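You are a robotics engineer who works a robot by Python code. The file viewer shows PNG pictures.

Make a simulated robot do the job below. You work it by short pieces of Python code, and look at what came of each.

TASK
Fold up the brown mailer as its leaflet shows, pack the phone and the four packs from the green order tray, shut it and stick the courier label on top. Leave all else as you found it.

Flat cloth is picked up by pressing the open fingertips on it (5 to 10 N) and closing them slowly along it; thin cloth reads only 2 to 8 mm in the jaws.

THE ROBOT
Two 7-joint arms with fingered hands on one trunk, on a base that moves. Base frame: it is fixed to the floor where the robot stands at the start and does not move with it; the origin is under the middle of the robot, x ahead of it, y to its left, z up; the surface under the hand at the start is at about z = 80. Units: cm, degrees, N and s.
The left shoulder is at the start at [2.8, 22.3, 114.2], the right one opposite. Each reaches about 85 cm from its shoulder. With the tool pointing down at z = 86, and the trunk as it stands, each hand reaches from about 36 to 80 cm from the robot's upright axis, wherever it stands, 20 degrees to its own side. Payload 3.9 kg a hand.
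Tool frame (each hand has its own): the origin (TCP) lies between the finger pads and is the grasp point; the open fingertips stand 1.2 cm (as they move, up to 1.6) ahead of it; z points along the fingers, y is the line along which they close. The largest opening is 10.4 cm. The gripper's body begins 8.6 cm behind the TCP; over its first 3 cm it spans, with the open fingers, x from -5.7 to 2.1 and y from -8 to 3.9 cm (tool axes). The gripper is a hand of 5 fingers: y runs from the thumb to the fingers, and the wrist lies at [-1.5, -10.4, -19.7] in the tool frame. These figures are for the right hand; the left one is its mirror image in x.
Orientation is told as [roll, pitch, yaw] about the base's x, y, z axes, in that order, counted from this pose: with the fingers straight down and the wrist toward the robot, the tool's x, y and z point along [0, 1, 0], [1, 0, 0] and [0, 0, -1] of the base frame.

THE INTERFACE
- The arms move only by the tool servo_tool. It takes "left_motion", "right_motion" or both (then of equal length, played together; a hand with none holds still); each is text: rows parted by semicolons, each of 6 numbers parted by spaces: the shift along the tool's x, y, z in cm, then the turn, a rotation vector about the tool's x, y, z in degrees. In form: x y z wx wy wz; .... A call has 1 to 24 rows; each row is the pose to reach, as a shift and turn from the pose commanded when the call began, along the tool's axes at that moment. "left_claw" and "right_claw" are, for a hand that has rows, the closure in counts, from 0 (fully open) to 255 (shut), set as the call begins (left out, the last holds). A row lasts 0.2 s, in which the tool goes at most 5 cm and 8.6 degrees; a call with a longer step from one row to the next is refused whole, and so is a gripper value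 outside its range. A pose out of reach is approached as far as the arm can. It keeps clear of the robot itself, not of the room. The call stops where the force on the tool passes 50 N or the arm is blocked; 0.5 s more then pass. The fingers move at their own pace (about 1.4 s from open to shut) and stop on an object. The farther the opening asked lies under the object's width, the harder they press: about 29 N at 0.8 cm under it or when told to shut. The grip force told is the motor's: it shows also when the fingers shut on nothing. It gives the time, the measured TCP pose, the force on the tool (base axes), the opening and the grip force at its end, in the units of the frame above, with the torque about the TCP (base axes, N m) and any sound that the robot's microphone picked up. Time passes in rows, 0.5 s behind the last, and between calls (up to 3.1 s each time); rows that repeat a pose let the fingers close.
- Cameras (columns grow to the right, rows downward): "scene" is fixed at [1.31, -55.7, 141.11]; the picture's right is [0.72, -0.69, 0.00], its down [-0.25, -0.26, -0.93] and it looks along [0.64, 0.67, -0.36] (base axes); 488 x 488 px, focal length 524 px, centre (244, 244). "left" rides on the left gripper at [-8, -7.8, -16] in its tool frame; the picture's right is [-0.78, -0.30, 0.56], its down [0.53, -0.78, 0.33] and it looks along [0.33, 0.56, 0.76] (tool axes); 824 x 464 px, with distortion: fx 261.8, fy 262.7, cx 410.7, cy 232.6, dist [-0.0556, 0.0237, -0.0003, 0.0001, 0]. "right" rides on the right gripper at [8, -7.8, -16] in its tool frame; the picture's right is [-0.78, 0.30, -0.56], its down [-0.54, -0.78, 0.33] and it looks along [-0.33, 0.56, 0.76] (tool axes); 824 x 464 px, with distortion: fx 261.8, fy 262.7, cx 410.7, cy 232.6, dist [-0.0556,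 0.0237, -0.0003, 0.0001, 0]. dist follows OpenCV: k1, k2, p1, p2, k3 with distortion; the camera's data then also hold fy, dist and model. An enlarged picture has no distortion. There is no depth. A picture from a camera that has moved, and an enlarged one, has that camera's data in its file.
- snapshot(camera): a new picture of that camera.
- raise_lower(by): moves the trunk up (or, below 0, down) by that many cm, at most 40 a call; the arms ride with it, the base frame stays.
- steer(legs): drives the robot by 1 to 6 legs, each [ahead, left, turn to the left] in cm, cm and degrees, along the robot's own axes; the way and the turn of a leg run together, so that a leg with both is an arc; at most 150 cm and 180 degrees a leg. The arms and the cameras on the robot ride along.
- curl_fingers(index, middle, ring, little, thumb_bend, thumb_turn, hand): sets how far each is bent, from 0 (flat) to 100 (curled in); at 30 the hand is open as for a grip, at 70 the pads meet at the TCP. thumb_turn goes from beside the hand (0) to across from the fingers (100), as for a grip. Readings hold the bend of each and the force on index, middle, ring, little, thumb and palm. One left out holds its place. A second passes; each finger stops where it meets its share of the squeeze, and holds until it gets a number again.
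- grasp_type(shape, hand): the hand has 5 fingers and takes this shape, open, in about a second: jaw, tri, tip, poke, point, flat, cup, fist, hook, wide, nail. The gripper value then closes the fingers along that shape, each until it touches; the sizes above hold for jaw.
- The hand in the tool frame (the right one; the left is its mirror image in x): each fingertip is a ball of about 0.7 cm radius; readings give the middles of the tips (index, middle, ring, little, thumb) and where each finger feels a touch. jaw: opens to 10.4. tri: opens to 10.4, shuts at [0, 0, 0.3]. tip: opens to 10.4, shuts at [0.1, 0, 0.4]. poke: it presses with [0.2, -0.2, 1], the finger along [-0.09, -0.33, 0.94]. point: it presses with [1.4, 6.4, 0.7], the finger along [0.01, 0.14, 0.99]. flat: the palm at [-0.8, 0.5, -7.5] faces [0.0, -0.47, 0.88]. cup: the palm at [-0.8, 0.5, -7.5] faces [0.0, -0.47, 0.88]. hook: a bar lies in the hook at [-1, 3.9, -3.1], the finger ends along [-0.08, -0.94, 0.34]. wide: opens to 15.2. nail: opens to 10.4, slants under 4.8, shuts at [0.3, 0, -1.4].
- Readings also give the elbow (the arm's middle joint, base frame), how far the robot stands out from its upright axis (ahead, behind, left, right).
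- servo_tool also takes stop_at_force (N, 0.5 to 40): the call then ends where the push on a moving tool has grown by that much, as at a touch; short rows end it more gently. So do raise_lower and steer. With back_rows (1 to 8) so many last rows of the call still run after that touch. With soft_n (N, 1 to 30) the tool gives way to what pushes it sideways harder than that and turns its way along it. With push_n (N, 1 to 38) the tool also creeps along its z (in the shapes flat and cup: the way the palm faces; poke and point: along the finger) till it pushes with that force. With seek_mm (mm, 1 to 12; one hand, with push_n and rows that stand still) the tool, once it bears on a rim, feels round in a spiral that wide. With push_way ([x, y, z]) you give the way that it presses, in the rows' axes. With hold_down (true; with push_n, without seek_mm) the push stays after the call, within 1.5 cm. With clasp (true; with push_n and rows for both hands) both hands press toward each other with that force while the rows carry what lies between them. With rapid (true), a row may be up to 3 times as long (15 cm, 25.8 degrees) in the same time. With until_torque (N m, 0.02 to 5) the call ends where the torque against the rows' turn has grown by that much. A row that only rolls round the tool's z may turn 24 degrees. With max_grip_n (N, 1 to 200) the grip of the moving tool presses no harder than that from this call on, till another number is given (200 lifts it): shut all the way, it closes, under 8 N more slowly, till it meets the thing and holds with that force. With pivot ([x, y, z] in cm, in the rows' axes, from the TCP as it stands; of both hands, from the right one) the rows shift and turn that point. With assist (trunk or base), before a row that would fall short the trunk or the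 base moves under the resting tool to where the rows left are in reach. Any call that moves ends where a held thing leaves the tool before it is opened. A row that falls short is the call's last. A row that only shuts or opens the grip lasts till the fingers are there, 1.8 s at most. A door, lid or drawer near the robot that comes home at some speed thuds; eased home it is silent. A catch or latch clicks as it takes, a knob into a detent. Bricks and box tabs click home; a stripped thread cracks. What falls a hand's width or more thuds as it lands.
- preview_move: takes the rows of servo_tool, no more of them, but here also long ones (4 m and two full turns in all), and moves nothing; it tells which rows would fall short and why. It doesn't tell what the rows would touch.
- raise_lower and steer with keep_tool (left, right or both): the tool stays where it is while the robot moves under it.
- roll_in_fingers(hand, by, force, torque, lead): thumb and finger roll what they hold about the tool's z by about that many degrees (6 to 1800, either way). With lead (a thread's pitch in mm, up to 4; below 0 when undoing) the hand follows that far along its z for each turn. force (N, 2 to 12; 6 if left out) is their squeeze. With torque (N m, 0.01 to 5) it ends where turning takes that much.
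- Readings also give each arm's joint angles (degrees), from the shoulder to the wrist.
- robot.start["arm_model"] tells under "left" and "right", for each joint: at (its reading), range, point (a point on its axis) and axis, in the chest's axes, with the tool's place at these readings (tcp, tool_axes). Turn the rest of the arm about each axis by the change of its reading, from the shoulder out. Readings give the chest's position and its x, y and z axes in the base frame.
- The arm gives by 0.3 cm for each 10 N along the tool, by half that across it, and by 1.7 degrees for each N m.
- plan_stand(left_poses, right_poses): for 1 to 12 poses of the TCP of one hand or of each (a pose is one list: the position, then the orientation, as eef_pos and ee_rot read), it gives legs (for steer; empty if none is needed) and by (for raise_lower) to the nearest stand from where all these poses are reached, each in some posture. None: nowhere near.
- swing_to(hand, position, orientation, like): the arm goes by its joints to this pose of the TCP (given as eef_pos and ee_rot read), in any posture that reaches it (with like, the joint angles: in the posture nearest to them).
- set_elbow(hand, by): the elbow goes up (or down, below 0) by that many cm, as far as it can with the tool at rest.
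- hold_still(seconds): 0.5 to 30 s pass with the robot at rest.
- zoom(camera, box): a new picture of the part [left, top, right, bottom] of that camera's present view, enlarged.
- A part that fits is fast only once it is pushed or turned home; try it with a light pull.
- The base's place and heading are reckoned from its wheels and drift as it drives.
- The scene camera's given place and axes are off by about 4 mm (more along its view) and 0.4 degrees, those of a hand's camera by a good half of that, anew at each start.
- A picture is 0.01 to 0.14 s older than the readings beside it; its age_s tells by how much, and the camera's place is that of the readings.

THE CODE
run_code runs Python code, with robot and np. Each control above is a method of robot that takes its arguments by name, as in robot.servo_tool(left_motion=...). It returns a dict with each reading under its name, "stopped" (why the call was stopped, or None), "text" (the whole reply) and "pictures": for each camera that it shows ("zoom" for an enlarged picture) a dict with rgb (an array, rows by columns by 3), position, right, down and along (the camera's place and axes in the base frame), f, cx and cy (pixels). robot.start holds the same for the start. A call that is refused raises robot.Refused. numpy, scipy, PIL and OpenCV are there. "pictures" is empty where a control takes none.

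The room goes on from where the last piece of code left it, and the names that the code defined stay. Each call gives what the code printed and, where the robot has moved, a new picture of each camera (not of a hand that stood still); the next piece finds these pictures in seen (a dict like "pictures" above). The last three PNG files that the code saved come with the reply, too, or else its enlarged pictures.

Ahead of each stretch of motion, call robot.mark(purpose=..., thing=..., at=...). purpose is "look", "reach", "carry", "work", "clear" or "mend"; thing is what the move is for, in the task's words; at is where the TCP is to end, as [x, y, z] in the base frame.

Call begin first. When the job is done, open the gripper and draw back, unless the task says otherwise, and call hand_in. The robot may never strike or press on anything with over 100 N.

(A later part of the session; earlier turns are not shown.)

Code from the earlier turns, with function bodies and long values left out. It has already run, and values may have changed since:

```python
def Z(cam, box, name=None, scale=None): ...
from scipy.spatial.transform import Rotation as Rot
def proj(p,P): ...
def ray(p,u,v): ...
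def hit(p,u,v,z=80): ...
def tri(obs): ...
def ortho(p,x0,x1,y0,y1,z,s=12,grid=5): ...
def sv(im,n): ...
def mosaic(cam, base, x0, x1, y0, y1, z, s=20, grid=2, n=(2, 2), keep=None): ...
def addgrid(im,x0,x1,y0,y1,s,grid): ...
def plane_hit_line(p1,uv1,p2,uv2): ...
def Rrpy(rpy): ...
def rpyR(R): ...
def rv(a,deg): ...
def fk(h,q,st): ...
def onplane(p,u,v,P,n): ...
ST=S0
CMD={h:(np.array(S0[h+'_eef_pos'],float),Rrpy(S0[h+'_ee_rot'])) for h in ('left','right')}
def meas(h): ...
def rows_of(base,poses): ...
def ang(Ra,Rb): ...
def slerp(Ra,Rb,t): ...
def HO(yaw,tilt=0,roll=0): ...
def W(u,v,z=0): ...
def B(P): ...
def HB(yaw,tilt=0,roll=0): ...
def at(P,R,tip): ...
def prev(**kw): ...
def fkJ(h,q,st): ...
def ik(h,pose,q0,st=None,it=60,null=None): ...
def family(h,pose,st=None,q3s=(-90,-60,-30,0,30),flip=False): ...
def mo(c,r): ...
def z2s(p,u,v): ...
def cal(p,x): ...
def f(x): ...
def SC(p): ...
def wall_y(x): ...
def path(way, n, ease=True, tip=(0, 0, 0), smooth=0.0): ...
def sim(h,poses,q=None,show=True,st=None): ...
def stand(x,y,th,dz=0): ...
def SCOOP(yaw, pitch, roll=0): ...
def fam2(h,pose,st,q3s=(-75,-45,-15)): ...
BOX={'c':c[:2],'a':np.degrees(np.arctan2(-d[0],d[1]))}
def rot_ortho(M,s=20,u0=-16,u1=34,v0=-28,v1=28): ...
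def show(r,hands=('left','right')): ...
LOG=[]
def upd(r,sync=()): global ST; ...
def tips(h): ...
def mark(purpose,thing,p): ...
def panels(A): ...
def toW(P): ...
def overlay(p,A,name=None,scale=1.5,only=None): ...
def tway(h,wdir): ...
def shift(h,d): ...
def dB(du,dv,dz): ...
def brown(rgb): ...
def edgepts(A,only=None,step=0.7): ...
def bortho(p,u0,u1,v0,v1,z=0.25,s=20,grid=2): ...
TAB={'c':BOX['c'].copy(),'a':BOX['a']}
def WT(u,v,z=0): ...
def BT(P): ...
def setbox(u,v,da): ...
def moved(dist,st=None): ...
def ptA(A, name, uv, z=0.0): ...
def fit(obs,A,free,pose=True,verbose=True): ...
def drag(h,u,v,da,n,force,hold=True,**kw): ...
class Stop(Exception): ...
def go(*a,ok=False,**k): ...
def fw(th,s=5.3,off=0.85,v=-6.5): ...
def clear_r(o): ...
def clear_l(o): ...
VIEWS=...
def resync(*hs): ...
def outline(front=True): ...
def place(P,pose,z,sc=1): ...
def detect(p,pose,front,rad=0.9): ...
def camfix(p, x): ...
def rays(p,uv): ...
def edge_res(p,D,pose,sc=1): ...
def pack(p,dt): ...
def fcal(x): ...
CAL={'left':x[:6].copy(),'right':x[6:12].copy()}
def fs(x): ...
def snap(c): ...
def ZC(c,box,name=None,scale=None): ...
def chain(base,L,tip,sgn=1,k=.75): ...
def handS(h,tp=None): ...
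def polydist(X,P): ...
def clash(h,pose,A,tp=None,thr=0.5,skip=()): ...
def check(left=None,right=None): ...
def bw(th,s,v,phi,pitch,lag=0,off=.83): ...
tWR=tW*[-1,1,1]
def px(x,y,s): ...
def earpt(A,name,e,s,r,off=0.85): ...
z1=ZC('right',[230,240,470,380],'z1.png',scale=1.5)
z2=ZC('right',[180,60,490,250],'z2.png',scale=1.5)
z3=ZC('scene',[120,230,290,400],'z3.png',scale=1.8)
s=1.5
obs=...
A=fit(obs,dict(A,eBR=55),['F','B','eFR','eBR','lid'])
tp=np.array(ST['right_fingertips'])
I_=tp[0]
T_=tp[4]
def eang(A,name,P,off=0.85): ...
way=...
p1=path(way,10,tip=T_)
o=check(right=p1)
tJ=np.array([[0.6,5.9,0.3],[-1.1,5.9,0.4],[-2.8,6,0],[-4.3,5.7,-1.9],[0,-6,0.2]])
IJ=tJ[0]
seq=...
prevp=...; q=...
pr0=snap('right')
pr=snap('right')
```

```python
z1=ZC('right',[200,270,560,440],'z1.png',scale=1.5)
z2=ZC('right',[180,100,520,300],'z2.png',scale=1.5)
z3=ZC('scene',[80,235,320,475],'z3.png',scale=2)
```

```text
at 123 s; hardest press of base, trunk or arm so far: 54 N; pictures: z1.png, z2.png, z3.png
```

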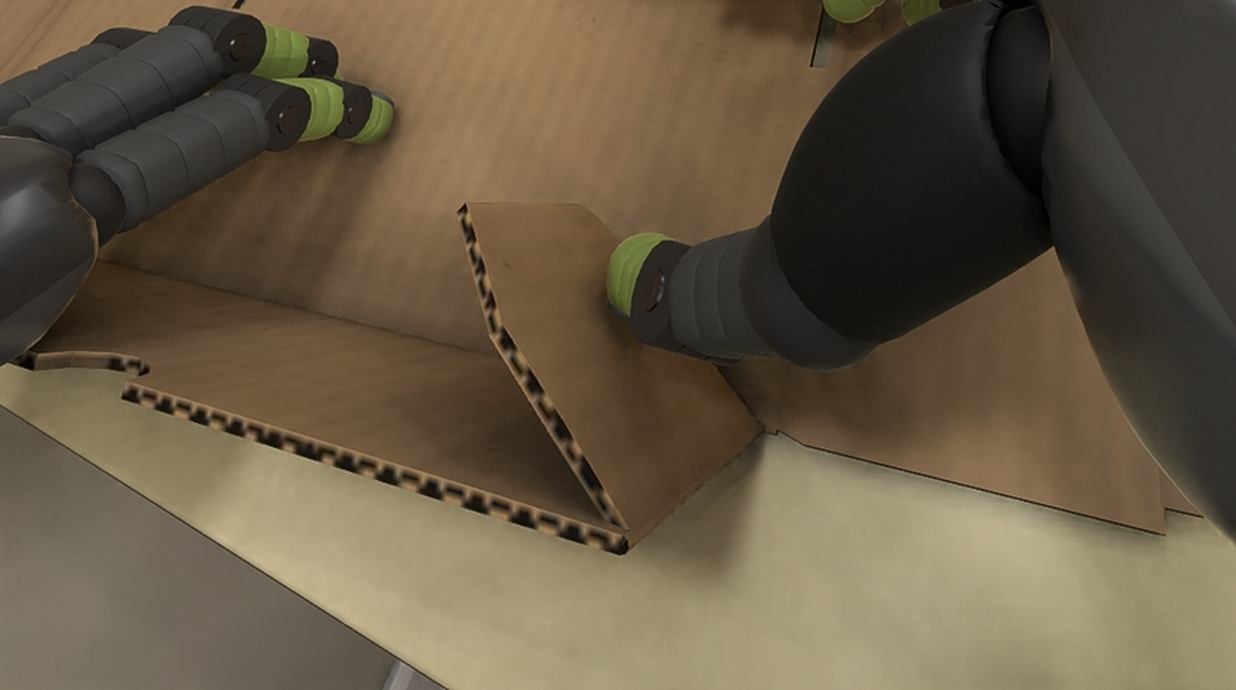

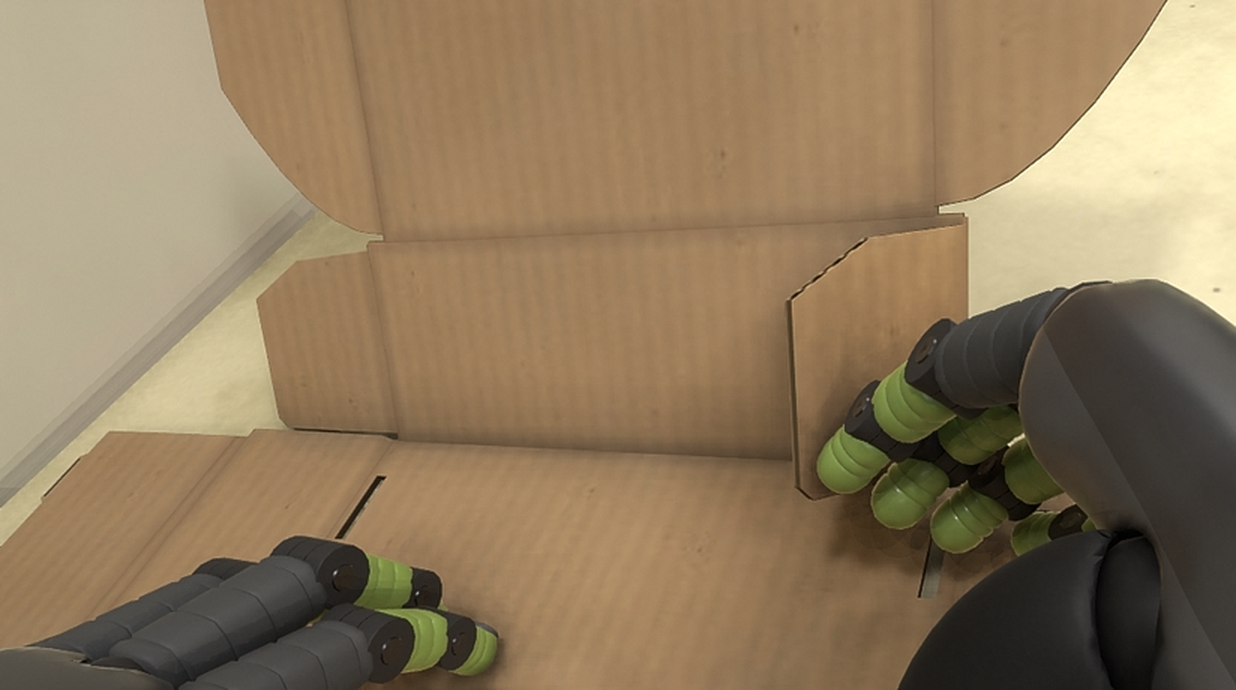

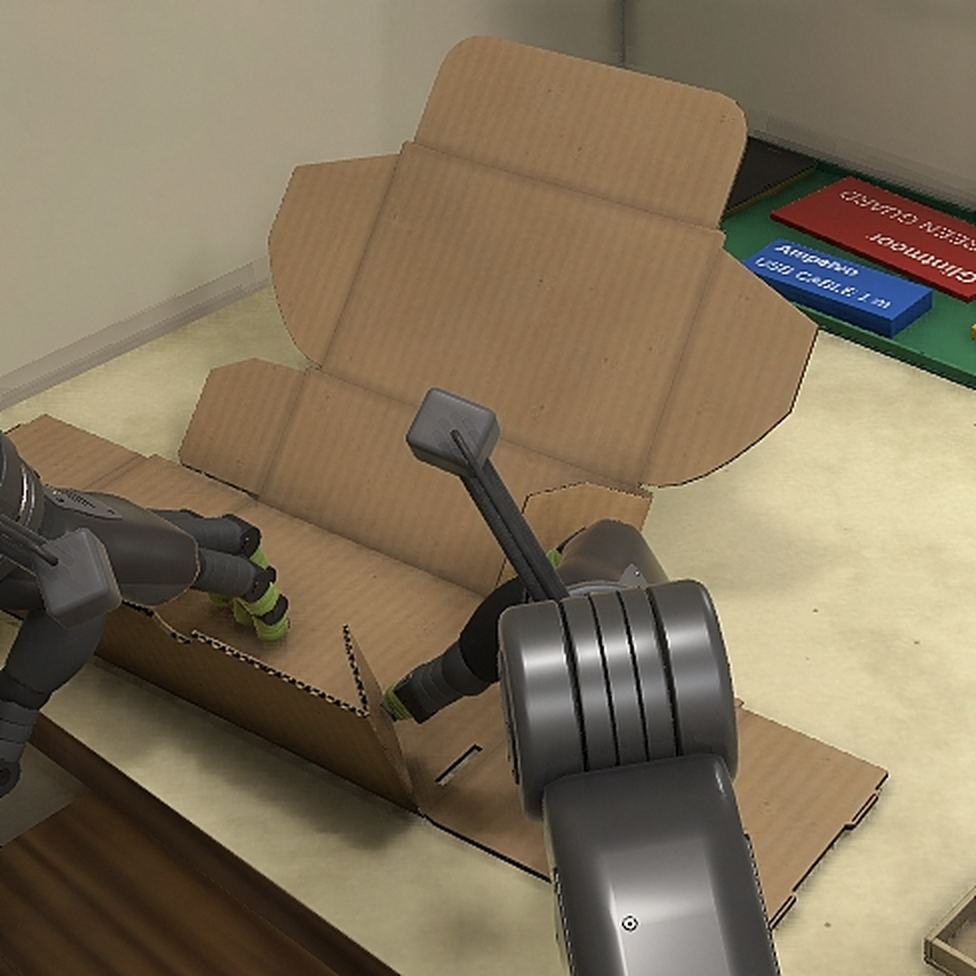

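```python
s=1.5
obs=[(z1,'F',(-13.45,-10.5),px(624,545,s)),(z1,'F',(-13.45,-1.07),px(126,391,s)),(z1,'eFR',(-11.65,-16.45),px(463,208,s)),(z1,'eFR',(-7.06,-16.45),px(583,205,s)),(z1,'SR',(-6.55,-17.95),px(1165,533,s)),
(z2,'B',(13.45,-10.5),px(964,214,s)),(z2,'B',(13.45,10.5),px(368,242,s)),(z2,'eBR',(11.65,-16.45),px(790,299,s)),(z2,'eBR',(7.06,-16.45),px(797,487,s)),(z2,'SL',(6.55,17.95),px(253,430,s)),(z2,'IL',(5.85,25.5),px(107,432,s)),
(z3,'dR',(23,-15.85),px(817,328,2)),(z3,'dL',(23,15.85),px(296,167,2)),(z3,'lid',(25.9,9.72),px(403,143,2)),(z3,'IR',(5.85,-25.5),px(887,772,2)),(z3,'IL',(5.85,25.5),px(46,415,2)),(z3,'base',(-3.37,-10.13),px(459,765,2))]
A=fit(obs,dict(A,eBR=125,eFR=130),['F','B','eFR','eBR','lid'])
overlay(z3,A,'z3.png',scale=2)
print(B(tips('right')).round(2),B(tips('left')).round(2))
```

```text
box at [-4.83 -0.02] turn 7.3 {'F': np.float64(68.2), 'B': np.float64(52.6), 'eFR': np.float64(141.6), 'eBR': np.float64(121.7), 'lid': np.float64(-0.2)} res [0.02 0.09 0.05 0.07 0.19 0.05 0.05 0.05 0.06 0.11 0.5  0.06 0.07 0.07
 0.2  0.42 0.13]
[[  3.2   -8.58   4.25]
 [  3.23  -9.66   2.94]
 [  3.24 -11.11   1.94]
 [  3.24 -12.93   1.55]
 [ -4.87  -8.63   3.8 ]] [[ -1.23   2.23   0.79]
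 [ -0.94   3.88   0.84]
 [ -1.03   5.43   1.29]
 [ -1.39   7.13   3.46]
 [-17.88   3.57   1.53]]
at 123 s; hardest press of base, trunk or arm so far: 54 N; pictures: z3.png
```

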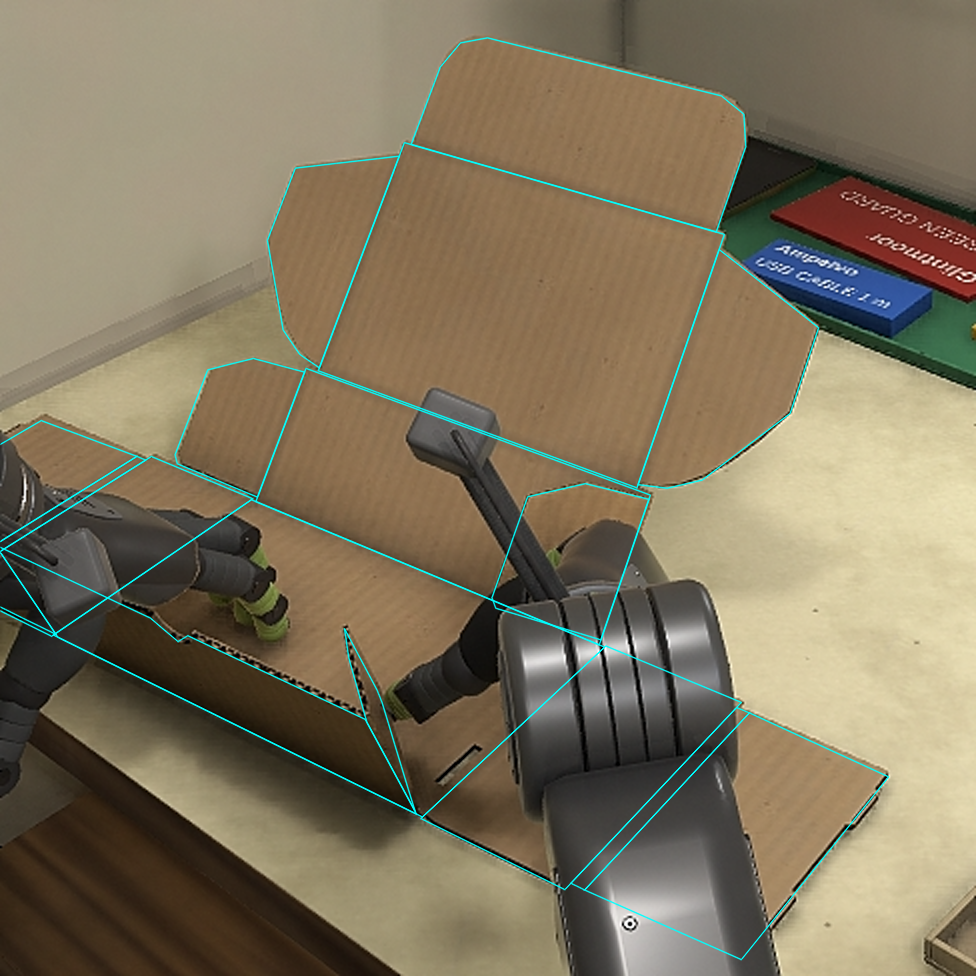

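```python
def wtips(claw,h='right'):
    # fingertips of the wide shape at a claw value (interpolated)
    K=[0,83,144,255];T=[tWR,tJ,np.array([[0.65,4.16,0.45],[-1.09,4.01,0.42],[-2.78,4.11,-0.04],[-4.25,4.22,-1.18],[-0.08,-4.14,0.27]]),np.array([[0.6,0.7,0.4],[-1.1,0.7,0.4],[-2.7,0.8,0],[-4.2,1,-1.2],[0,-0.8,0.3]])]
    out=np.array([[np.interp(claw,K,[t[i][j] for t in T]) for j in range(3)] for i in range(5)])
    if h=='left': out[:,0]*=-1
    return out
AH=dict(A,B=88,F=77,eBL=40,eBR=65,eFR=80)
for yaw,roll,claw in ((20,-50,100),(30,-50,100),(30,-40,100),(40,-45,100),(30,-50,130),(20,-40,130)):
    t=wtips(claw,'left');d=np.linalg.norm(t[0]-t[4])
    best=None
    for tilt in np.arange(0,45,1.0):
        R_=HB(yaw,tilt,0)@rv([0,1,0],0)
        R_=HB(yaw,tilt,roll);p=at(W(7.3,10.3,4.6),R_,t[0]);z=B(p[0]+R_@t[4])[2]
        if best is None or abs(z-1.05)<best[0]: best=(abs(z-1.05),tilt,p)
    p=best[2];oo=sim('left',path([CMD['left'],p],None),show=False)
    print(yaw,roll,claw,'tilt',best[1],'tips',B(p[0]+t@p[1].T).round(1).tolist())
    print('    q',oo[-1][0].round().astype(int),'err %.1f clear %.1f'%(oo[-1][1],clear_l(oo)),'wrist',BT(oo[-1][2][5]).round(1),clash('left',p,AH,t,thr=0.2))
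```

```text
20 -50 100 tilt 27.0 tips [[7.3, 10.3, 4.6], [6.9, 11.3, 3.2], [6.4, 12.6, 2.2], [4.8, 14.2, 2.0], [-0.7, 3.9, 1.0]]
    q [  5   8  -4 109  -1 -36  63] err 0.0 clear 13.8 wrist [-23.9   9.    9.9] base/thumb -0.0 F/palm -0.7 F/ring -1.1 B/indexM -0.0 B/index -0.7 B/middle 0.0 eFL/palm -1.5 eFL/ring -1.1 eBL/indexM -0.7 eBL/index -0.8 eBL/middleP -0.6 eBL/middleM -0.6 eBL/middle -0.1 eBL/ringP -0.8 eBL/ringM -0.4 eBL/littleM -0.7 eBL/little -0.5
30 -50 100 tilt 27.0 tips [[7.3, 10.3, 4.6], [6.8, 11.2, 3.2], [6.0, 12.4, 2.2], [4.1, 13.7, 2.0], [0.5, 2.6, 1.0]]
    q [  5   1  -6 108 -23 -39  77] err 0.0 clear 14.0 wrist [-23.2   4.6   9.9] base/thumb -0.0 F/palm -1.6 F/ring -1.3 B/indexM -0.1 B/index -0.8 B/middle -0.1 eFL/palm -1.7 eFL/ring -0.3 eBL/indexM -0.5 eBL/index -0.9 eBL/middleP -0.6 eBL/middleM -0.8 eBL/middle -0.3 eBL/ringP -0.6 eBL/ringM -0.8 eBL/ring -0.2 eBL/littleM -0.3 eBL/little -0.7
30 -40 100 tilt 23.0 tips [[7.3, 10.3, 4.6], [6.7, 11.4, 3.4], [5.8, 12.7, 2.7], [4.0, 14.1, 2.9], [-0.3, 3.4, 1.0]]
    q [  9   8 -11 110 -19 -52  72] err 0.0 clear 14.0 wrist [-22.5   5.1  12.7] base/thumb -0.0 F/palm -0.9 F/ring -0.3 B/indexM -0.2 B/index -0.9 B/middle 0.0 eFL/palm -0.7 eBL/indexM -0.5 eBL/index -0.9 eBL/middleP -0.8 eBL/middleM -0.8 eBL/middle -0.2 eBL/ringP -0.9 eBL/ringM -0.9 eBL/ring -0.0 eBL/littleM -0.6 eBL/little -0.8
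40 -45 100 tilt 24.0 tips [[7.3, 10.3, 4.6], [6.5, 11.2, 3.3], [5.5, 12.3, 2.4], [3.5, 13.3, 2.4], [1.3, 1.9, 1.1]]
    q [  9   1 -13 107 -36 -53  87] err 0.0 clear 14.1 wrist [-21.5   1.2  11.5] base/thumb 0.1 F/palm -1.7 F/ring -1.2 B/indexM -0.1 B/index -0.8 B/middle -0.2 eFL/palm -0.3 eBL/indexM -0.3 eBL/index -0.8 eBL/middleP -0.1 eBL/middleM -0.6 eBL/middle -0.6 eBL/ringP 0.2 eBL/ringM -0.8 eBL/ring -0.8 eBL/little -0.4
30 -50 130 tilt 32.0 tips [[7.3, 10.3, 4.6], [6.7, 11.2, 3.2], [5.8, 12.3, 2.2], [4.3, 13.6, 1.8], [2.1, 3.7, 1.0]]
    q [  6  -2  -5 105 -34 -36  82] err 0.0 clear 14.0 wrist [-22.6   3.6   8.8] base/thumb 0.0 F/palm -1.8 F/ring -1.9 B/indexM -0.1 B/index -0.7 B/middle -0.2 eFL/palm -1.5 eFL/ring -0.2 eBL/indexM -0.7 eBL/index -0.8 eBL/middleP -0.8 eBL/middleM -0.8 eBL/middle -0.3 eBL/ringP -0.8 eBL/ringM -0.8 eBL/ring -0.2 eBL/littleM -0.2 eBL/little -0.7
20 -40 130 tilt 27.0 tips [[7.3, 10.3, 4.6], [6.8, 11.5, 3.4], [6.1, 12.9, 2.7], [4.9, 14.5, 2.7], [0.3, 5.6, 1.1]]
    q [  8  12  -8 109  -6 -44  62] err 0.0 clear 13.8 wrist [-22.9   8.6  11.8] base/thumb 0.0 F/ring -0.8 B/indexM -0.2 B/index -0.6 B/middle 0.1 eFL/palm -1.0 eFL/ring -0.6 eBL/indexP 0.1 eBL/indexM -0.8 eBL/index -0.8 eBL/middleP -0.1 eBL/middleM -0.1 eBL/middle -0.1 eBL/ringP -0.3 eBL/littleP 0.1 eBL/littleM -0.7 eBL/little -0.3
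at 123 s; hardest press of base, trunk or arm so far: 54 N; pictures: none, as the robot has not moved
```

```python
print([(i,list(r['pictures'].keys())) for i,r in enumerate(LOG) if r.get('pictures')][:60])
print(list(robot.start['pictures'].keys()))
sv(robot.start['pictures']['right']['rgb'],'a.png'); sv(robot.start['pictures']['scene']['rgb'],'b.png')
```

```text
[]
['scene', 'right', 'left']
at 123 s; hardest press of base, trunk or arm so far: 54 N; pictures: a.png, b.png
```

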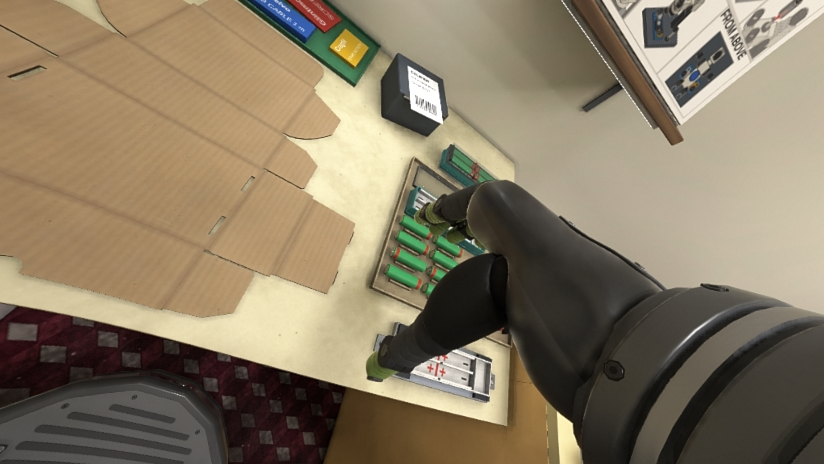

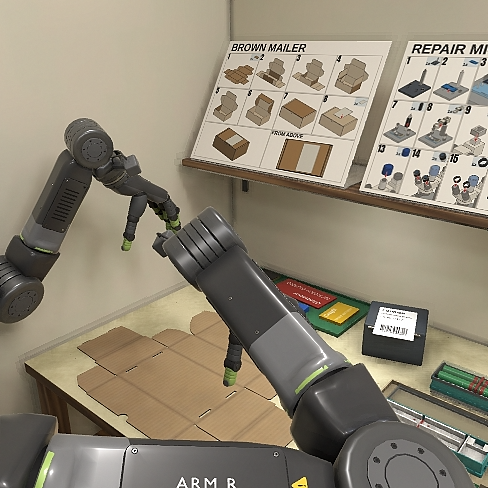

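```python
def tortho(p,u0,u1,v0,v1,z=0.0,s=20,grid=2):
    b=dict(BOX);BOX['c']=np.array(TAB['c']);BOX['a']=TAB['a']
    try: return bortho(p,u0,u1,v0,v1,z,s,grid)
    finally: BOX.update(b)
p0=camfix(robot.start['pictures']['right'],CAL['right'])
sv(tortho(p0,-20,8,-62,-18,z=0,s=22),'o1.png'); sv(tortho(p0,-20,8,-62,-18,z=2,s=22),'o2.png')
print(len(VIEWS),[(v[0],v[1]) for v in VIEWS][:40])
```

```text
27 [('left', 0), ('right', 0), ('left', 1), ('right', 1), ('left', 2), ('right', 2), ('left', 3), ('right', 3), ('left', 3), ('left', 3), ('right', 3), ('left', 3), ('left', 3), ('left', 3), ('left', 3), ('right', 3), ('left', 3), ('right', 3), ('left', 3), ('right', 3), ('right', 3), ('right', 3), ('right', 3), ('right', 3), ('right', 3), ('right', 3), ('right', 3)]
at 123 s; hardest press of base, trunk or arm so far: 54 N; pictures: o1.png, o2.png
```

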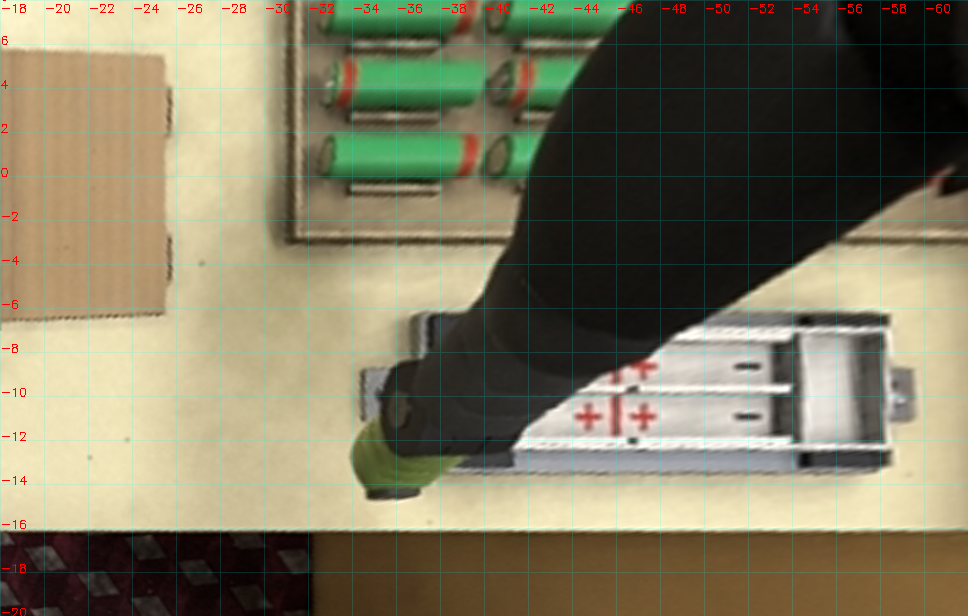

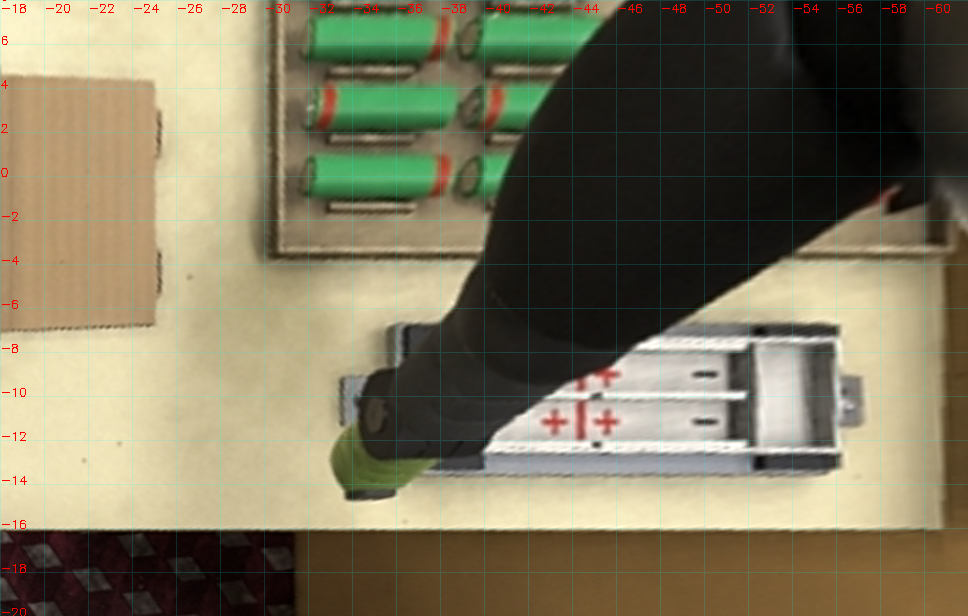

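```python
OBS={'btray':(-3.3,10,-62,-30.3,2.5),'btray2':(10,28,-62,-30.3,4.5),'holder':(-13.7,-6.3,-58,-33.3,3.3),'printer':(29,45,-35,-19,9.5)}
def obst(h,pose,tp=None):
    nm,P,r=handS(h,tp);X=BT(pose[0]+P@pose[1].T);out={}
    for n,(u0,u1,v0,v1,zz) in OBS.items():
        d=np.linalg.norm(np.maximum(0,np.maximum(np.array([u0,v0,-9])-X,X-np.array([u1,v1,zz]))),axis=1)-r;out[n]=d.min()
    out['table']=np.where(X[:,0]+r>-16,X[:,2]-r,9).min();out['wall']=(31.5-X[:,1]-r).min()
    k=min(out,key=out.get);return k,round(float(out[k]),1)
def omin(h,ps,tp=None): return min((obst(h,p,tp) for p in ps),key=lambda x:x[1])
tp=np.array(ST['right_fingertips'])
pR1=path([CMD['right'],(W(-0.8,-14.6,4.6),HB(-3,0,47))],5,ease=False)
dT=TAB['a']-BOX['a']
RS=at(WT(-8.0,-28.0,3.6),SCOOP(82+dT,25),IJ)
pR2=path([pR1[-1],(W(-1.5,-19.5,8.0),slerp(pR1[-1][1],RS[1],0.3)),(RS[0]+[0,0,0.5],slerp(pR1[-1][1],RS[1],0.85)),RS],15,smooth=0.6)
print(ang(pR1[-1][1],RS[1]))
for p in pR2: print(B(p[0]).round(1),obst('right',p,tJ),clash('right',p,dict(A,eFR=83,eBR=64,F=70),tJ,thr=0.6))
check(right=pR1+pR2)
# left: estimate of its commanded pose under the press
print(meas('left')[0].round(2),rpyR(meas('left')[1]),CMD['left'][0].round(2),rpyR(CMD['left'][1]),ST['left_wrist_torque'],ST['left_contact_force'])
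```

```text
98.5939945468067
[ -0.9 -15.2   5. ] ('table', 1.9) 
[ -1.  -16.1   5.6] ('table', 2.1) 
[ -1.2 -17.1   6.3] ('table', 2.3) 
[ -1.3 -18.2   7.1] ('table', 2.6) 
[ -1.6 -19.4   7.8] ('table', 2.8) 
[ -2.2 -20.3   8.2] ('table', 2.7) 
[ -3.  -21.1   8.5] ('btray', 2.4) 
[ -3.8 -21.9   8.7] ('btray', 2.3) 
[ -4.5 -22.8   8.9] ('table', 2.5) 
[ -5.3 -23.6   9.2] ('holder', 2.3) 
[ -6.  -24.3   9.4] ('holder', 2.0) 
[ -6.5 -24.9   9.5] ('holder', 1.9) 
[ -6.7 -25.    9.4] ('holder', 1.8) 
[ -6.7 -25.    9.2] ('holder', 1.7) 
[ -6.7 -25.    9.1] ('holder', 1.7) 
  check right err 0.02 clear 11.2 q [  31   21  -11  112 -124  112  -38] elbow [ 23. -40.  88.]
[36.06 13.45 79.74] [3.3 2.1 9.6] [35.71 13.24 79.84] [3.2 2.4 8.8] [0.47, -1.97, 0.35] [3.4, 4.7, 23.0]
at 123 s; hardest press of base, trunk or arm so far: 54 N; pictures: scene
```

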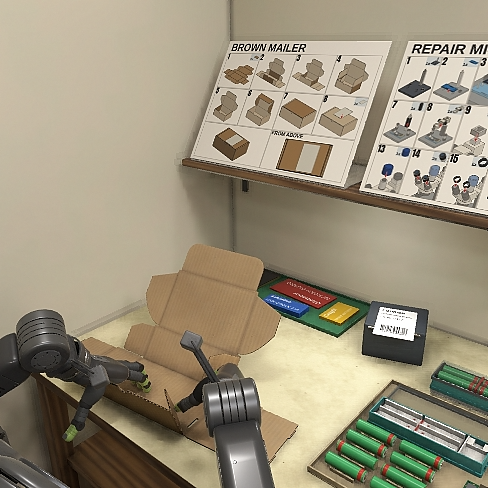

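```python
mark('clear','brown mailer right ears',pR1[-1][0])
r=go(right=pR1,quiet=True)
m=meas('left');T=np.array(ST['left_wrist_torque']);F=np.array(ST['left_contact_force'])
CMD['left']=(m[0]-[0.03*F[0],0.03*F[1],0.06*F[2]],Rot.from_rotvec(-np.radians(1.7)*T).as_matrix()@m[1])
LP=(W(-8.4,3.2,5.9),HB(-8,12))
pL=path([CMD['left'],(CMD['left'][0]+[0,0,4.0],slerp(CMD['left'][1],LP[1],0.3)),LP],7,ease=False);pL+=[pL[-1]]*(len(pR2)-len(pL))
check(left=pL,right=pR2)
mark('reach','brown mailer front wall and right side panel',RS[0])
r=go(left=pL,right=pR2,left_claw=165,right_claw=83)
resync('left')
pr=snap('right');pl=snap('left');ps=snap('scene')
A=dict(A,eFR=83,eBR=64,F=70,B=54)
overlay(pr,A,'r.png',scale=1.5);overlay(pl,A,'l.png',scale=1.5);z3=ZC('scene',[60,235,310,485],'z3.png',scale=2);overlay(z3,A,'z3.png',scale=2)
print(B(tips('left')).round(2),B(tips('right')).round(2),ST['right_fingertips'])
```

```text
check left err 0.00 clear 12.0 q [ 19  29 -26 131  12 -85  32] elbow [ 1. 28. 87.]
  check right err 0.02 clear 11.3 q [  31   21  -11  112 -124  112  -38] elbow [ 23. -40.  88.]
  [left off [-0.41 -0.16 -0.11] 1.8 deg]
  [right off [ 0.13  0.02 -0.09] 0.4 deg]
t 128.5 stopped=None
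 L box[-8.83  3.13  5.79] rot[0.0, -10.3, 3.9] F[0.6, 0.0, 0.7] T[0.02, -0.03, -0.02] open 5.34 grip 0.0 ff[0.1, 0.0, 0.0, 0.0, 0.0, 0.1]
    q[ 19  29 -26 132  13 -87  32] elbow[1.95, 28.08, 86.53]
 R box[ -6.54 -25.06   8.98] rot[-0.6, 64.9, -93.0] F[-0.7, 0.1, 0.0] T[0.02, -0.02, 0.01] open 10.25 grip 0.0 ff[0.0, 0.0, 0.0, 0.0, 0.0, 0.0]
    q[  35   34  -22  112 -114  100  -31] elbow[24.99, -45.96, 91.4]
 extra {"left joints allow a turn about the tool's z of": [240.0, -70.0], "right joints allow a turn about the tool's z of": [230.0, -230.0], 'hardest press of base, trunk or arm so far': '54 N', 'stops so far': 1}
[[ -5.62   2.05   6.01]
 [ -5.29   3.63   5.96]
 [ -5.1    5.36   6.44]
 [ -4.95   6.93   7.59]
 [-12.18   3.61   4.86]] [[ -6.52 -27.17   3.85]
 [ -8.16 -26.87   3.48]
 [ -9.79 -26.79   3.66]
 [-11.7  -27.69   4.89]
 [ -5.83 -22.51  14.22]] [[0.59, 5.5, 0.34], [-1.07, 5.9, 0.38], [-2.67, 5.89, -0.01], [-4.28, 5.36, -1.76], [0.01, -5.87, 0.18]]
at 129 s; hardest press of base, trunk or arm so far: 54 N; pictures: scene, right, left, r.png, l.png, z3.png
```

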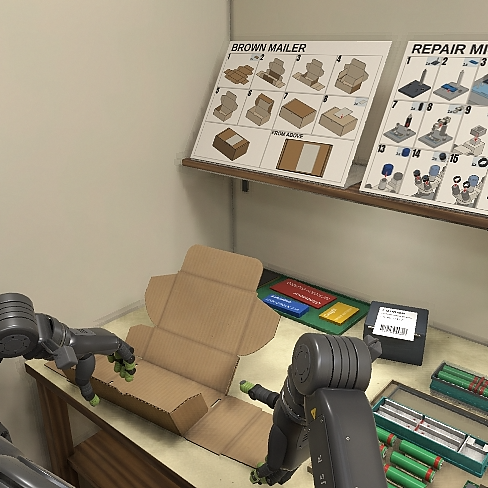

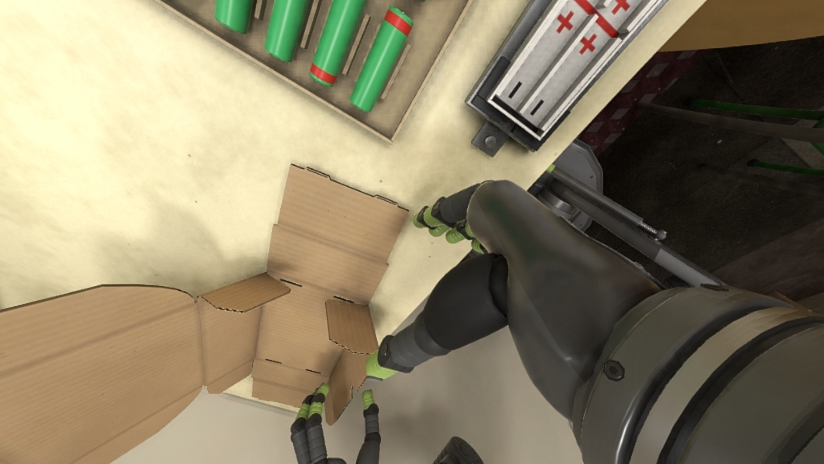

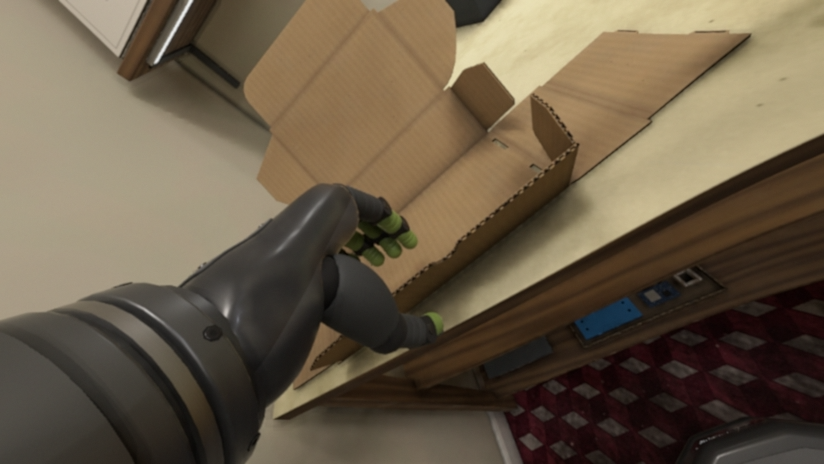

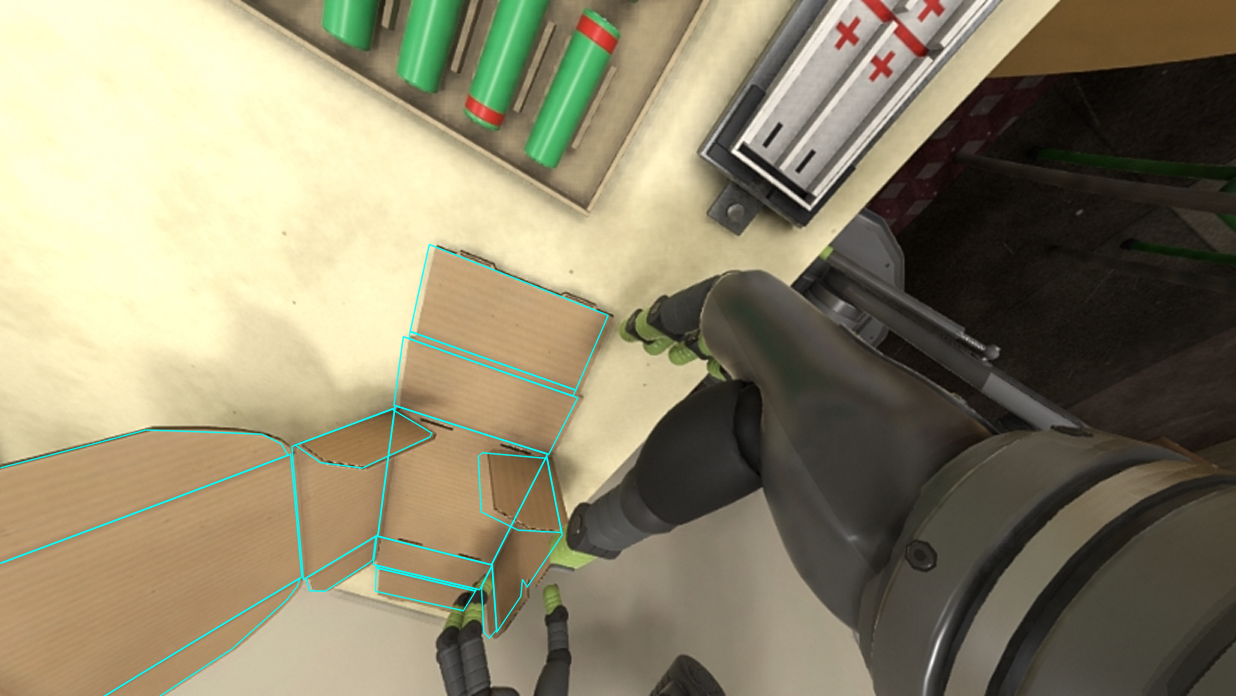

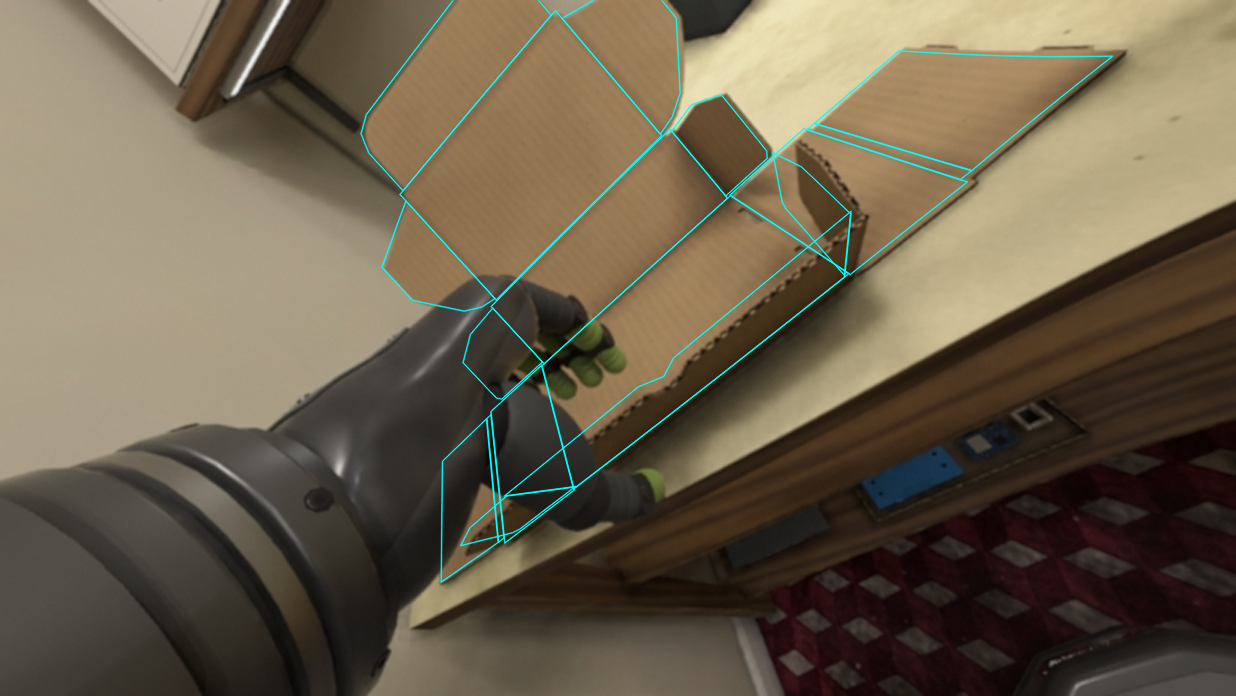

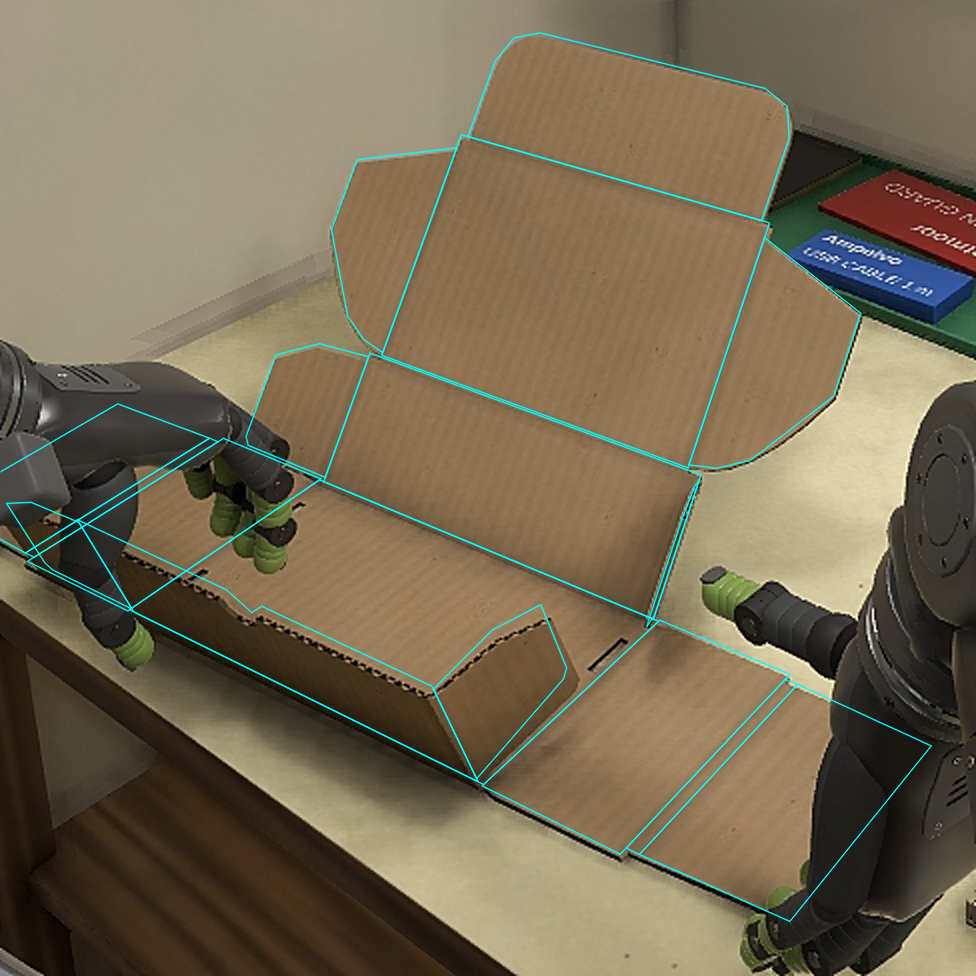

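```python
s=1.5
obs=[(pl,'F',(-13.45,-10.5),px(866,217,s)),(pl,'eFR',(-11.65,-16.45),px(797,144,s)),(pl,'eBR',(11.65,-16.45),px(724,94,s)),
(pr,'eFR',(-11.65,-16.45),px(493,510,s)),(pr,'eFR',(-7.06,-16.45),px(488,453,s)),(pr,'IR',(-5.85,-25.5),px(611,316,s)),(pr,'IR',(5.85,-25.5),px(432,246,s)),(pr,'eBR',(11.65,-16.45),px(365,467,s)),
(z3,'F',(-13.45,-10.5),px(428,692,2)),(z3,'eFR',(-11.65,-16.45),px(548,619,2)),(z3,'SR',(-6.55,-17.95),px(621,858,2)),(z3,'dR',(23,-15.85),px(861,315,2)),(z3,'dL',(23,15.85),px(358,160,2)),(z3,'F',(-13.45,-1.07),px(259,617,2))]
A=fit(obs,A,['F','B','eFR','eBR'])
uw=-6.45-4.9/np.tan(np.radians(A['F']))
P0=(W(uw,3.2,5.4),HB(-8,14))
P1=(WT(-13.4,3.0,9.9),HO(TAB['a']+2-8,12))
pL=path([CMD['left'],P0],2,ease=False)+[P0]*3+path([P0,(P0[0]+[0,0,2.0],slerp(P0[1],P1[1],.3)),P1],7)
print(BT(P0[0]).round(1))
check(left=pL)
mark('work','brown mailer front wall',P1[0])
r=go(left=pL,left_claw=255)
pr=snap('right');pl=snap('left');z3=ZC('scene',[60,235,310,485],'z3.png',scale=2)
```

```text
box at [-5.05 -0.17] turn 7.3 {'F': np.float64(67.4), 'B': np.float64(53.7), 'eFR': np.float64(75.1), 'eBR': np.float64(63.9)} res [0.14 0.23 0.06 0.11 0.17 0.09 0.17 0.03 0.22 0.03 0.09 0.04 0.11 0.21]
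[-13.9   1.9   5.4]
  check left err 0.02 clear 10.2 q [ 24  32 -22 133  23 -89  28] elbow [ 3. 30. 88.]
  [left off [ 0.11  0.02 -0.04] 0.4 deg]
t 131.3 stopped=None
 L box[-7.78  4.19  9.86] rot[0.2, -12.3, -0.8] F[-0.2, -0.4, 0.9] T[-0.03, -0.02, 0.0] open 0.01 grip 28.5 ff[17.7, 5.6, 3.7, 0.0, 27.0, 0.1]
    q[ 24  32 -22 134  22 -88  28] elbow[3.37, 30.05, 88.25]
 extra {'left_touch': [[-0.69, 0.2, 0.39], [0.95, -0.07, 0.18], [2.63, -0.38, 0.04], None, [-0.16, -0.21, 0.21]], "left joints allow a turn about the tool's z of": [230.0, -60.0], 'hardest press of base, trunk or arm so far': '54 N', 'stops so far': 1}
at 131 s; hardest press of base, trunk or arm so far: 54 N; pictures: scene, left, z3.png
```

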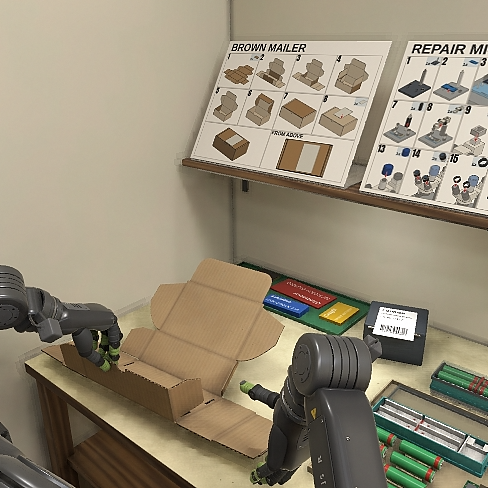

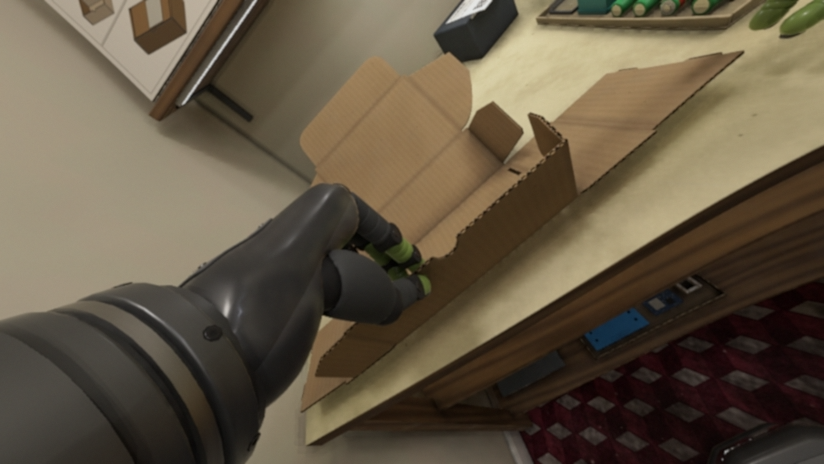

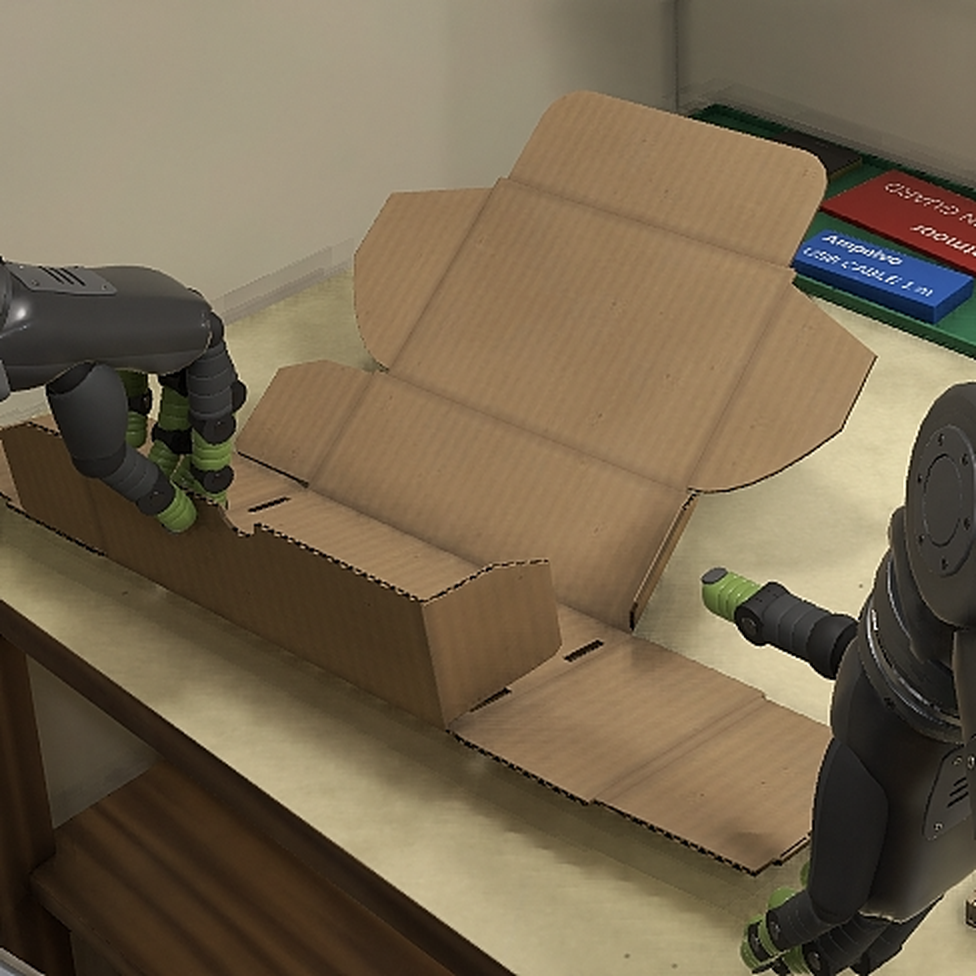

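```python
_panels0=panels
def panels(A):
    out=_panels0(A);t=A.get('tilt',0.0);ro=A.get('roll',0.0)
    if t or ro:
        R=rv([1,0,0],ro)@rv([0,1,0],t);c=np.array([6.45,0,0.07])
        out={n:(P-c)@R.T+c for n,P in out.items()}
    return out
zr=ZC('right',[180,140,480,440],'z1.png',scale=1.5)
```

```text
at 131 s; hardest press of base, trunk or arm so far: 54 N; pictures: z1.png
```

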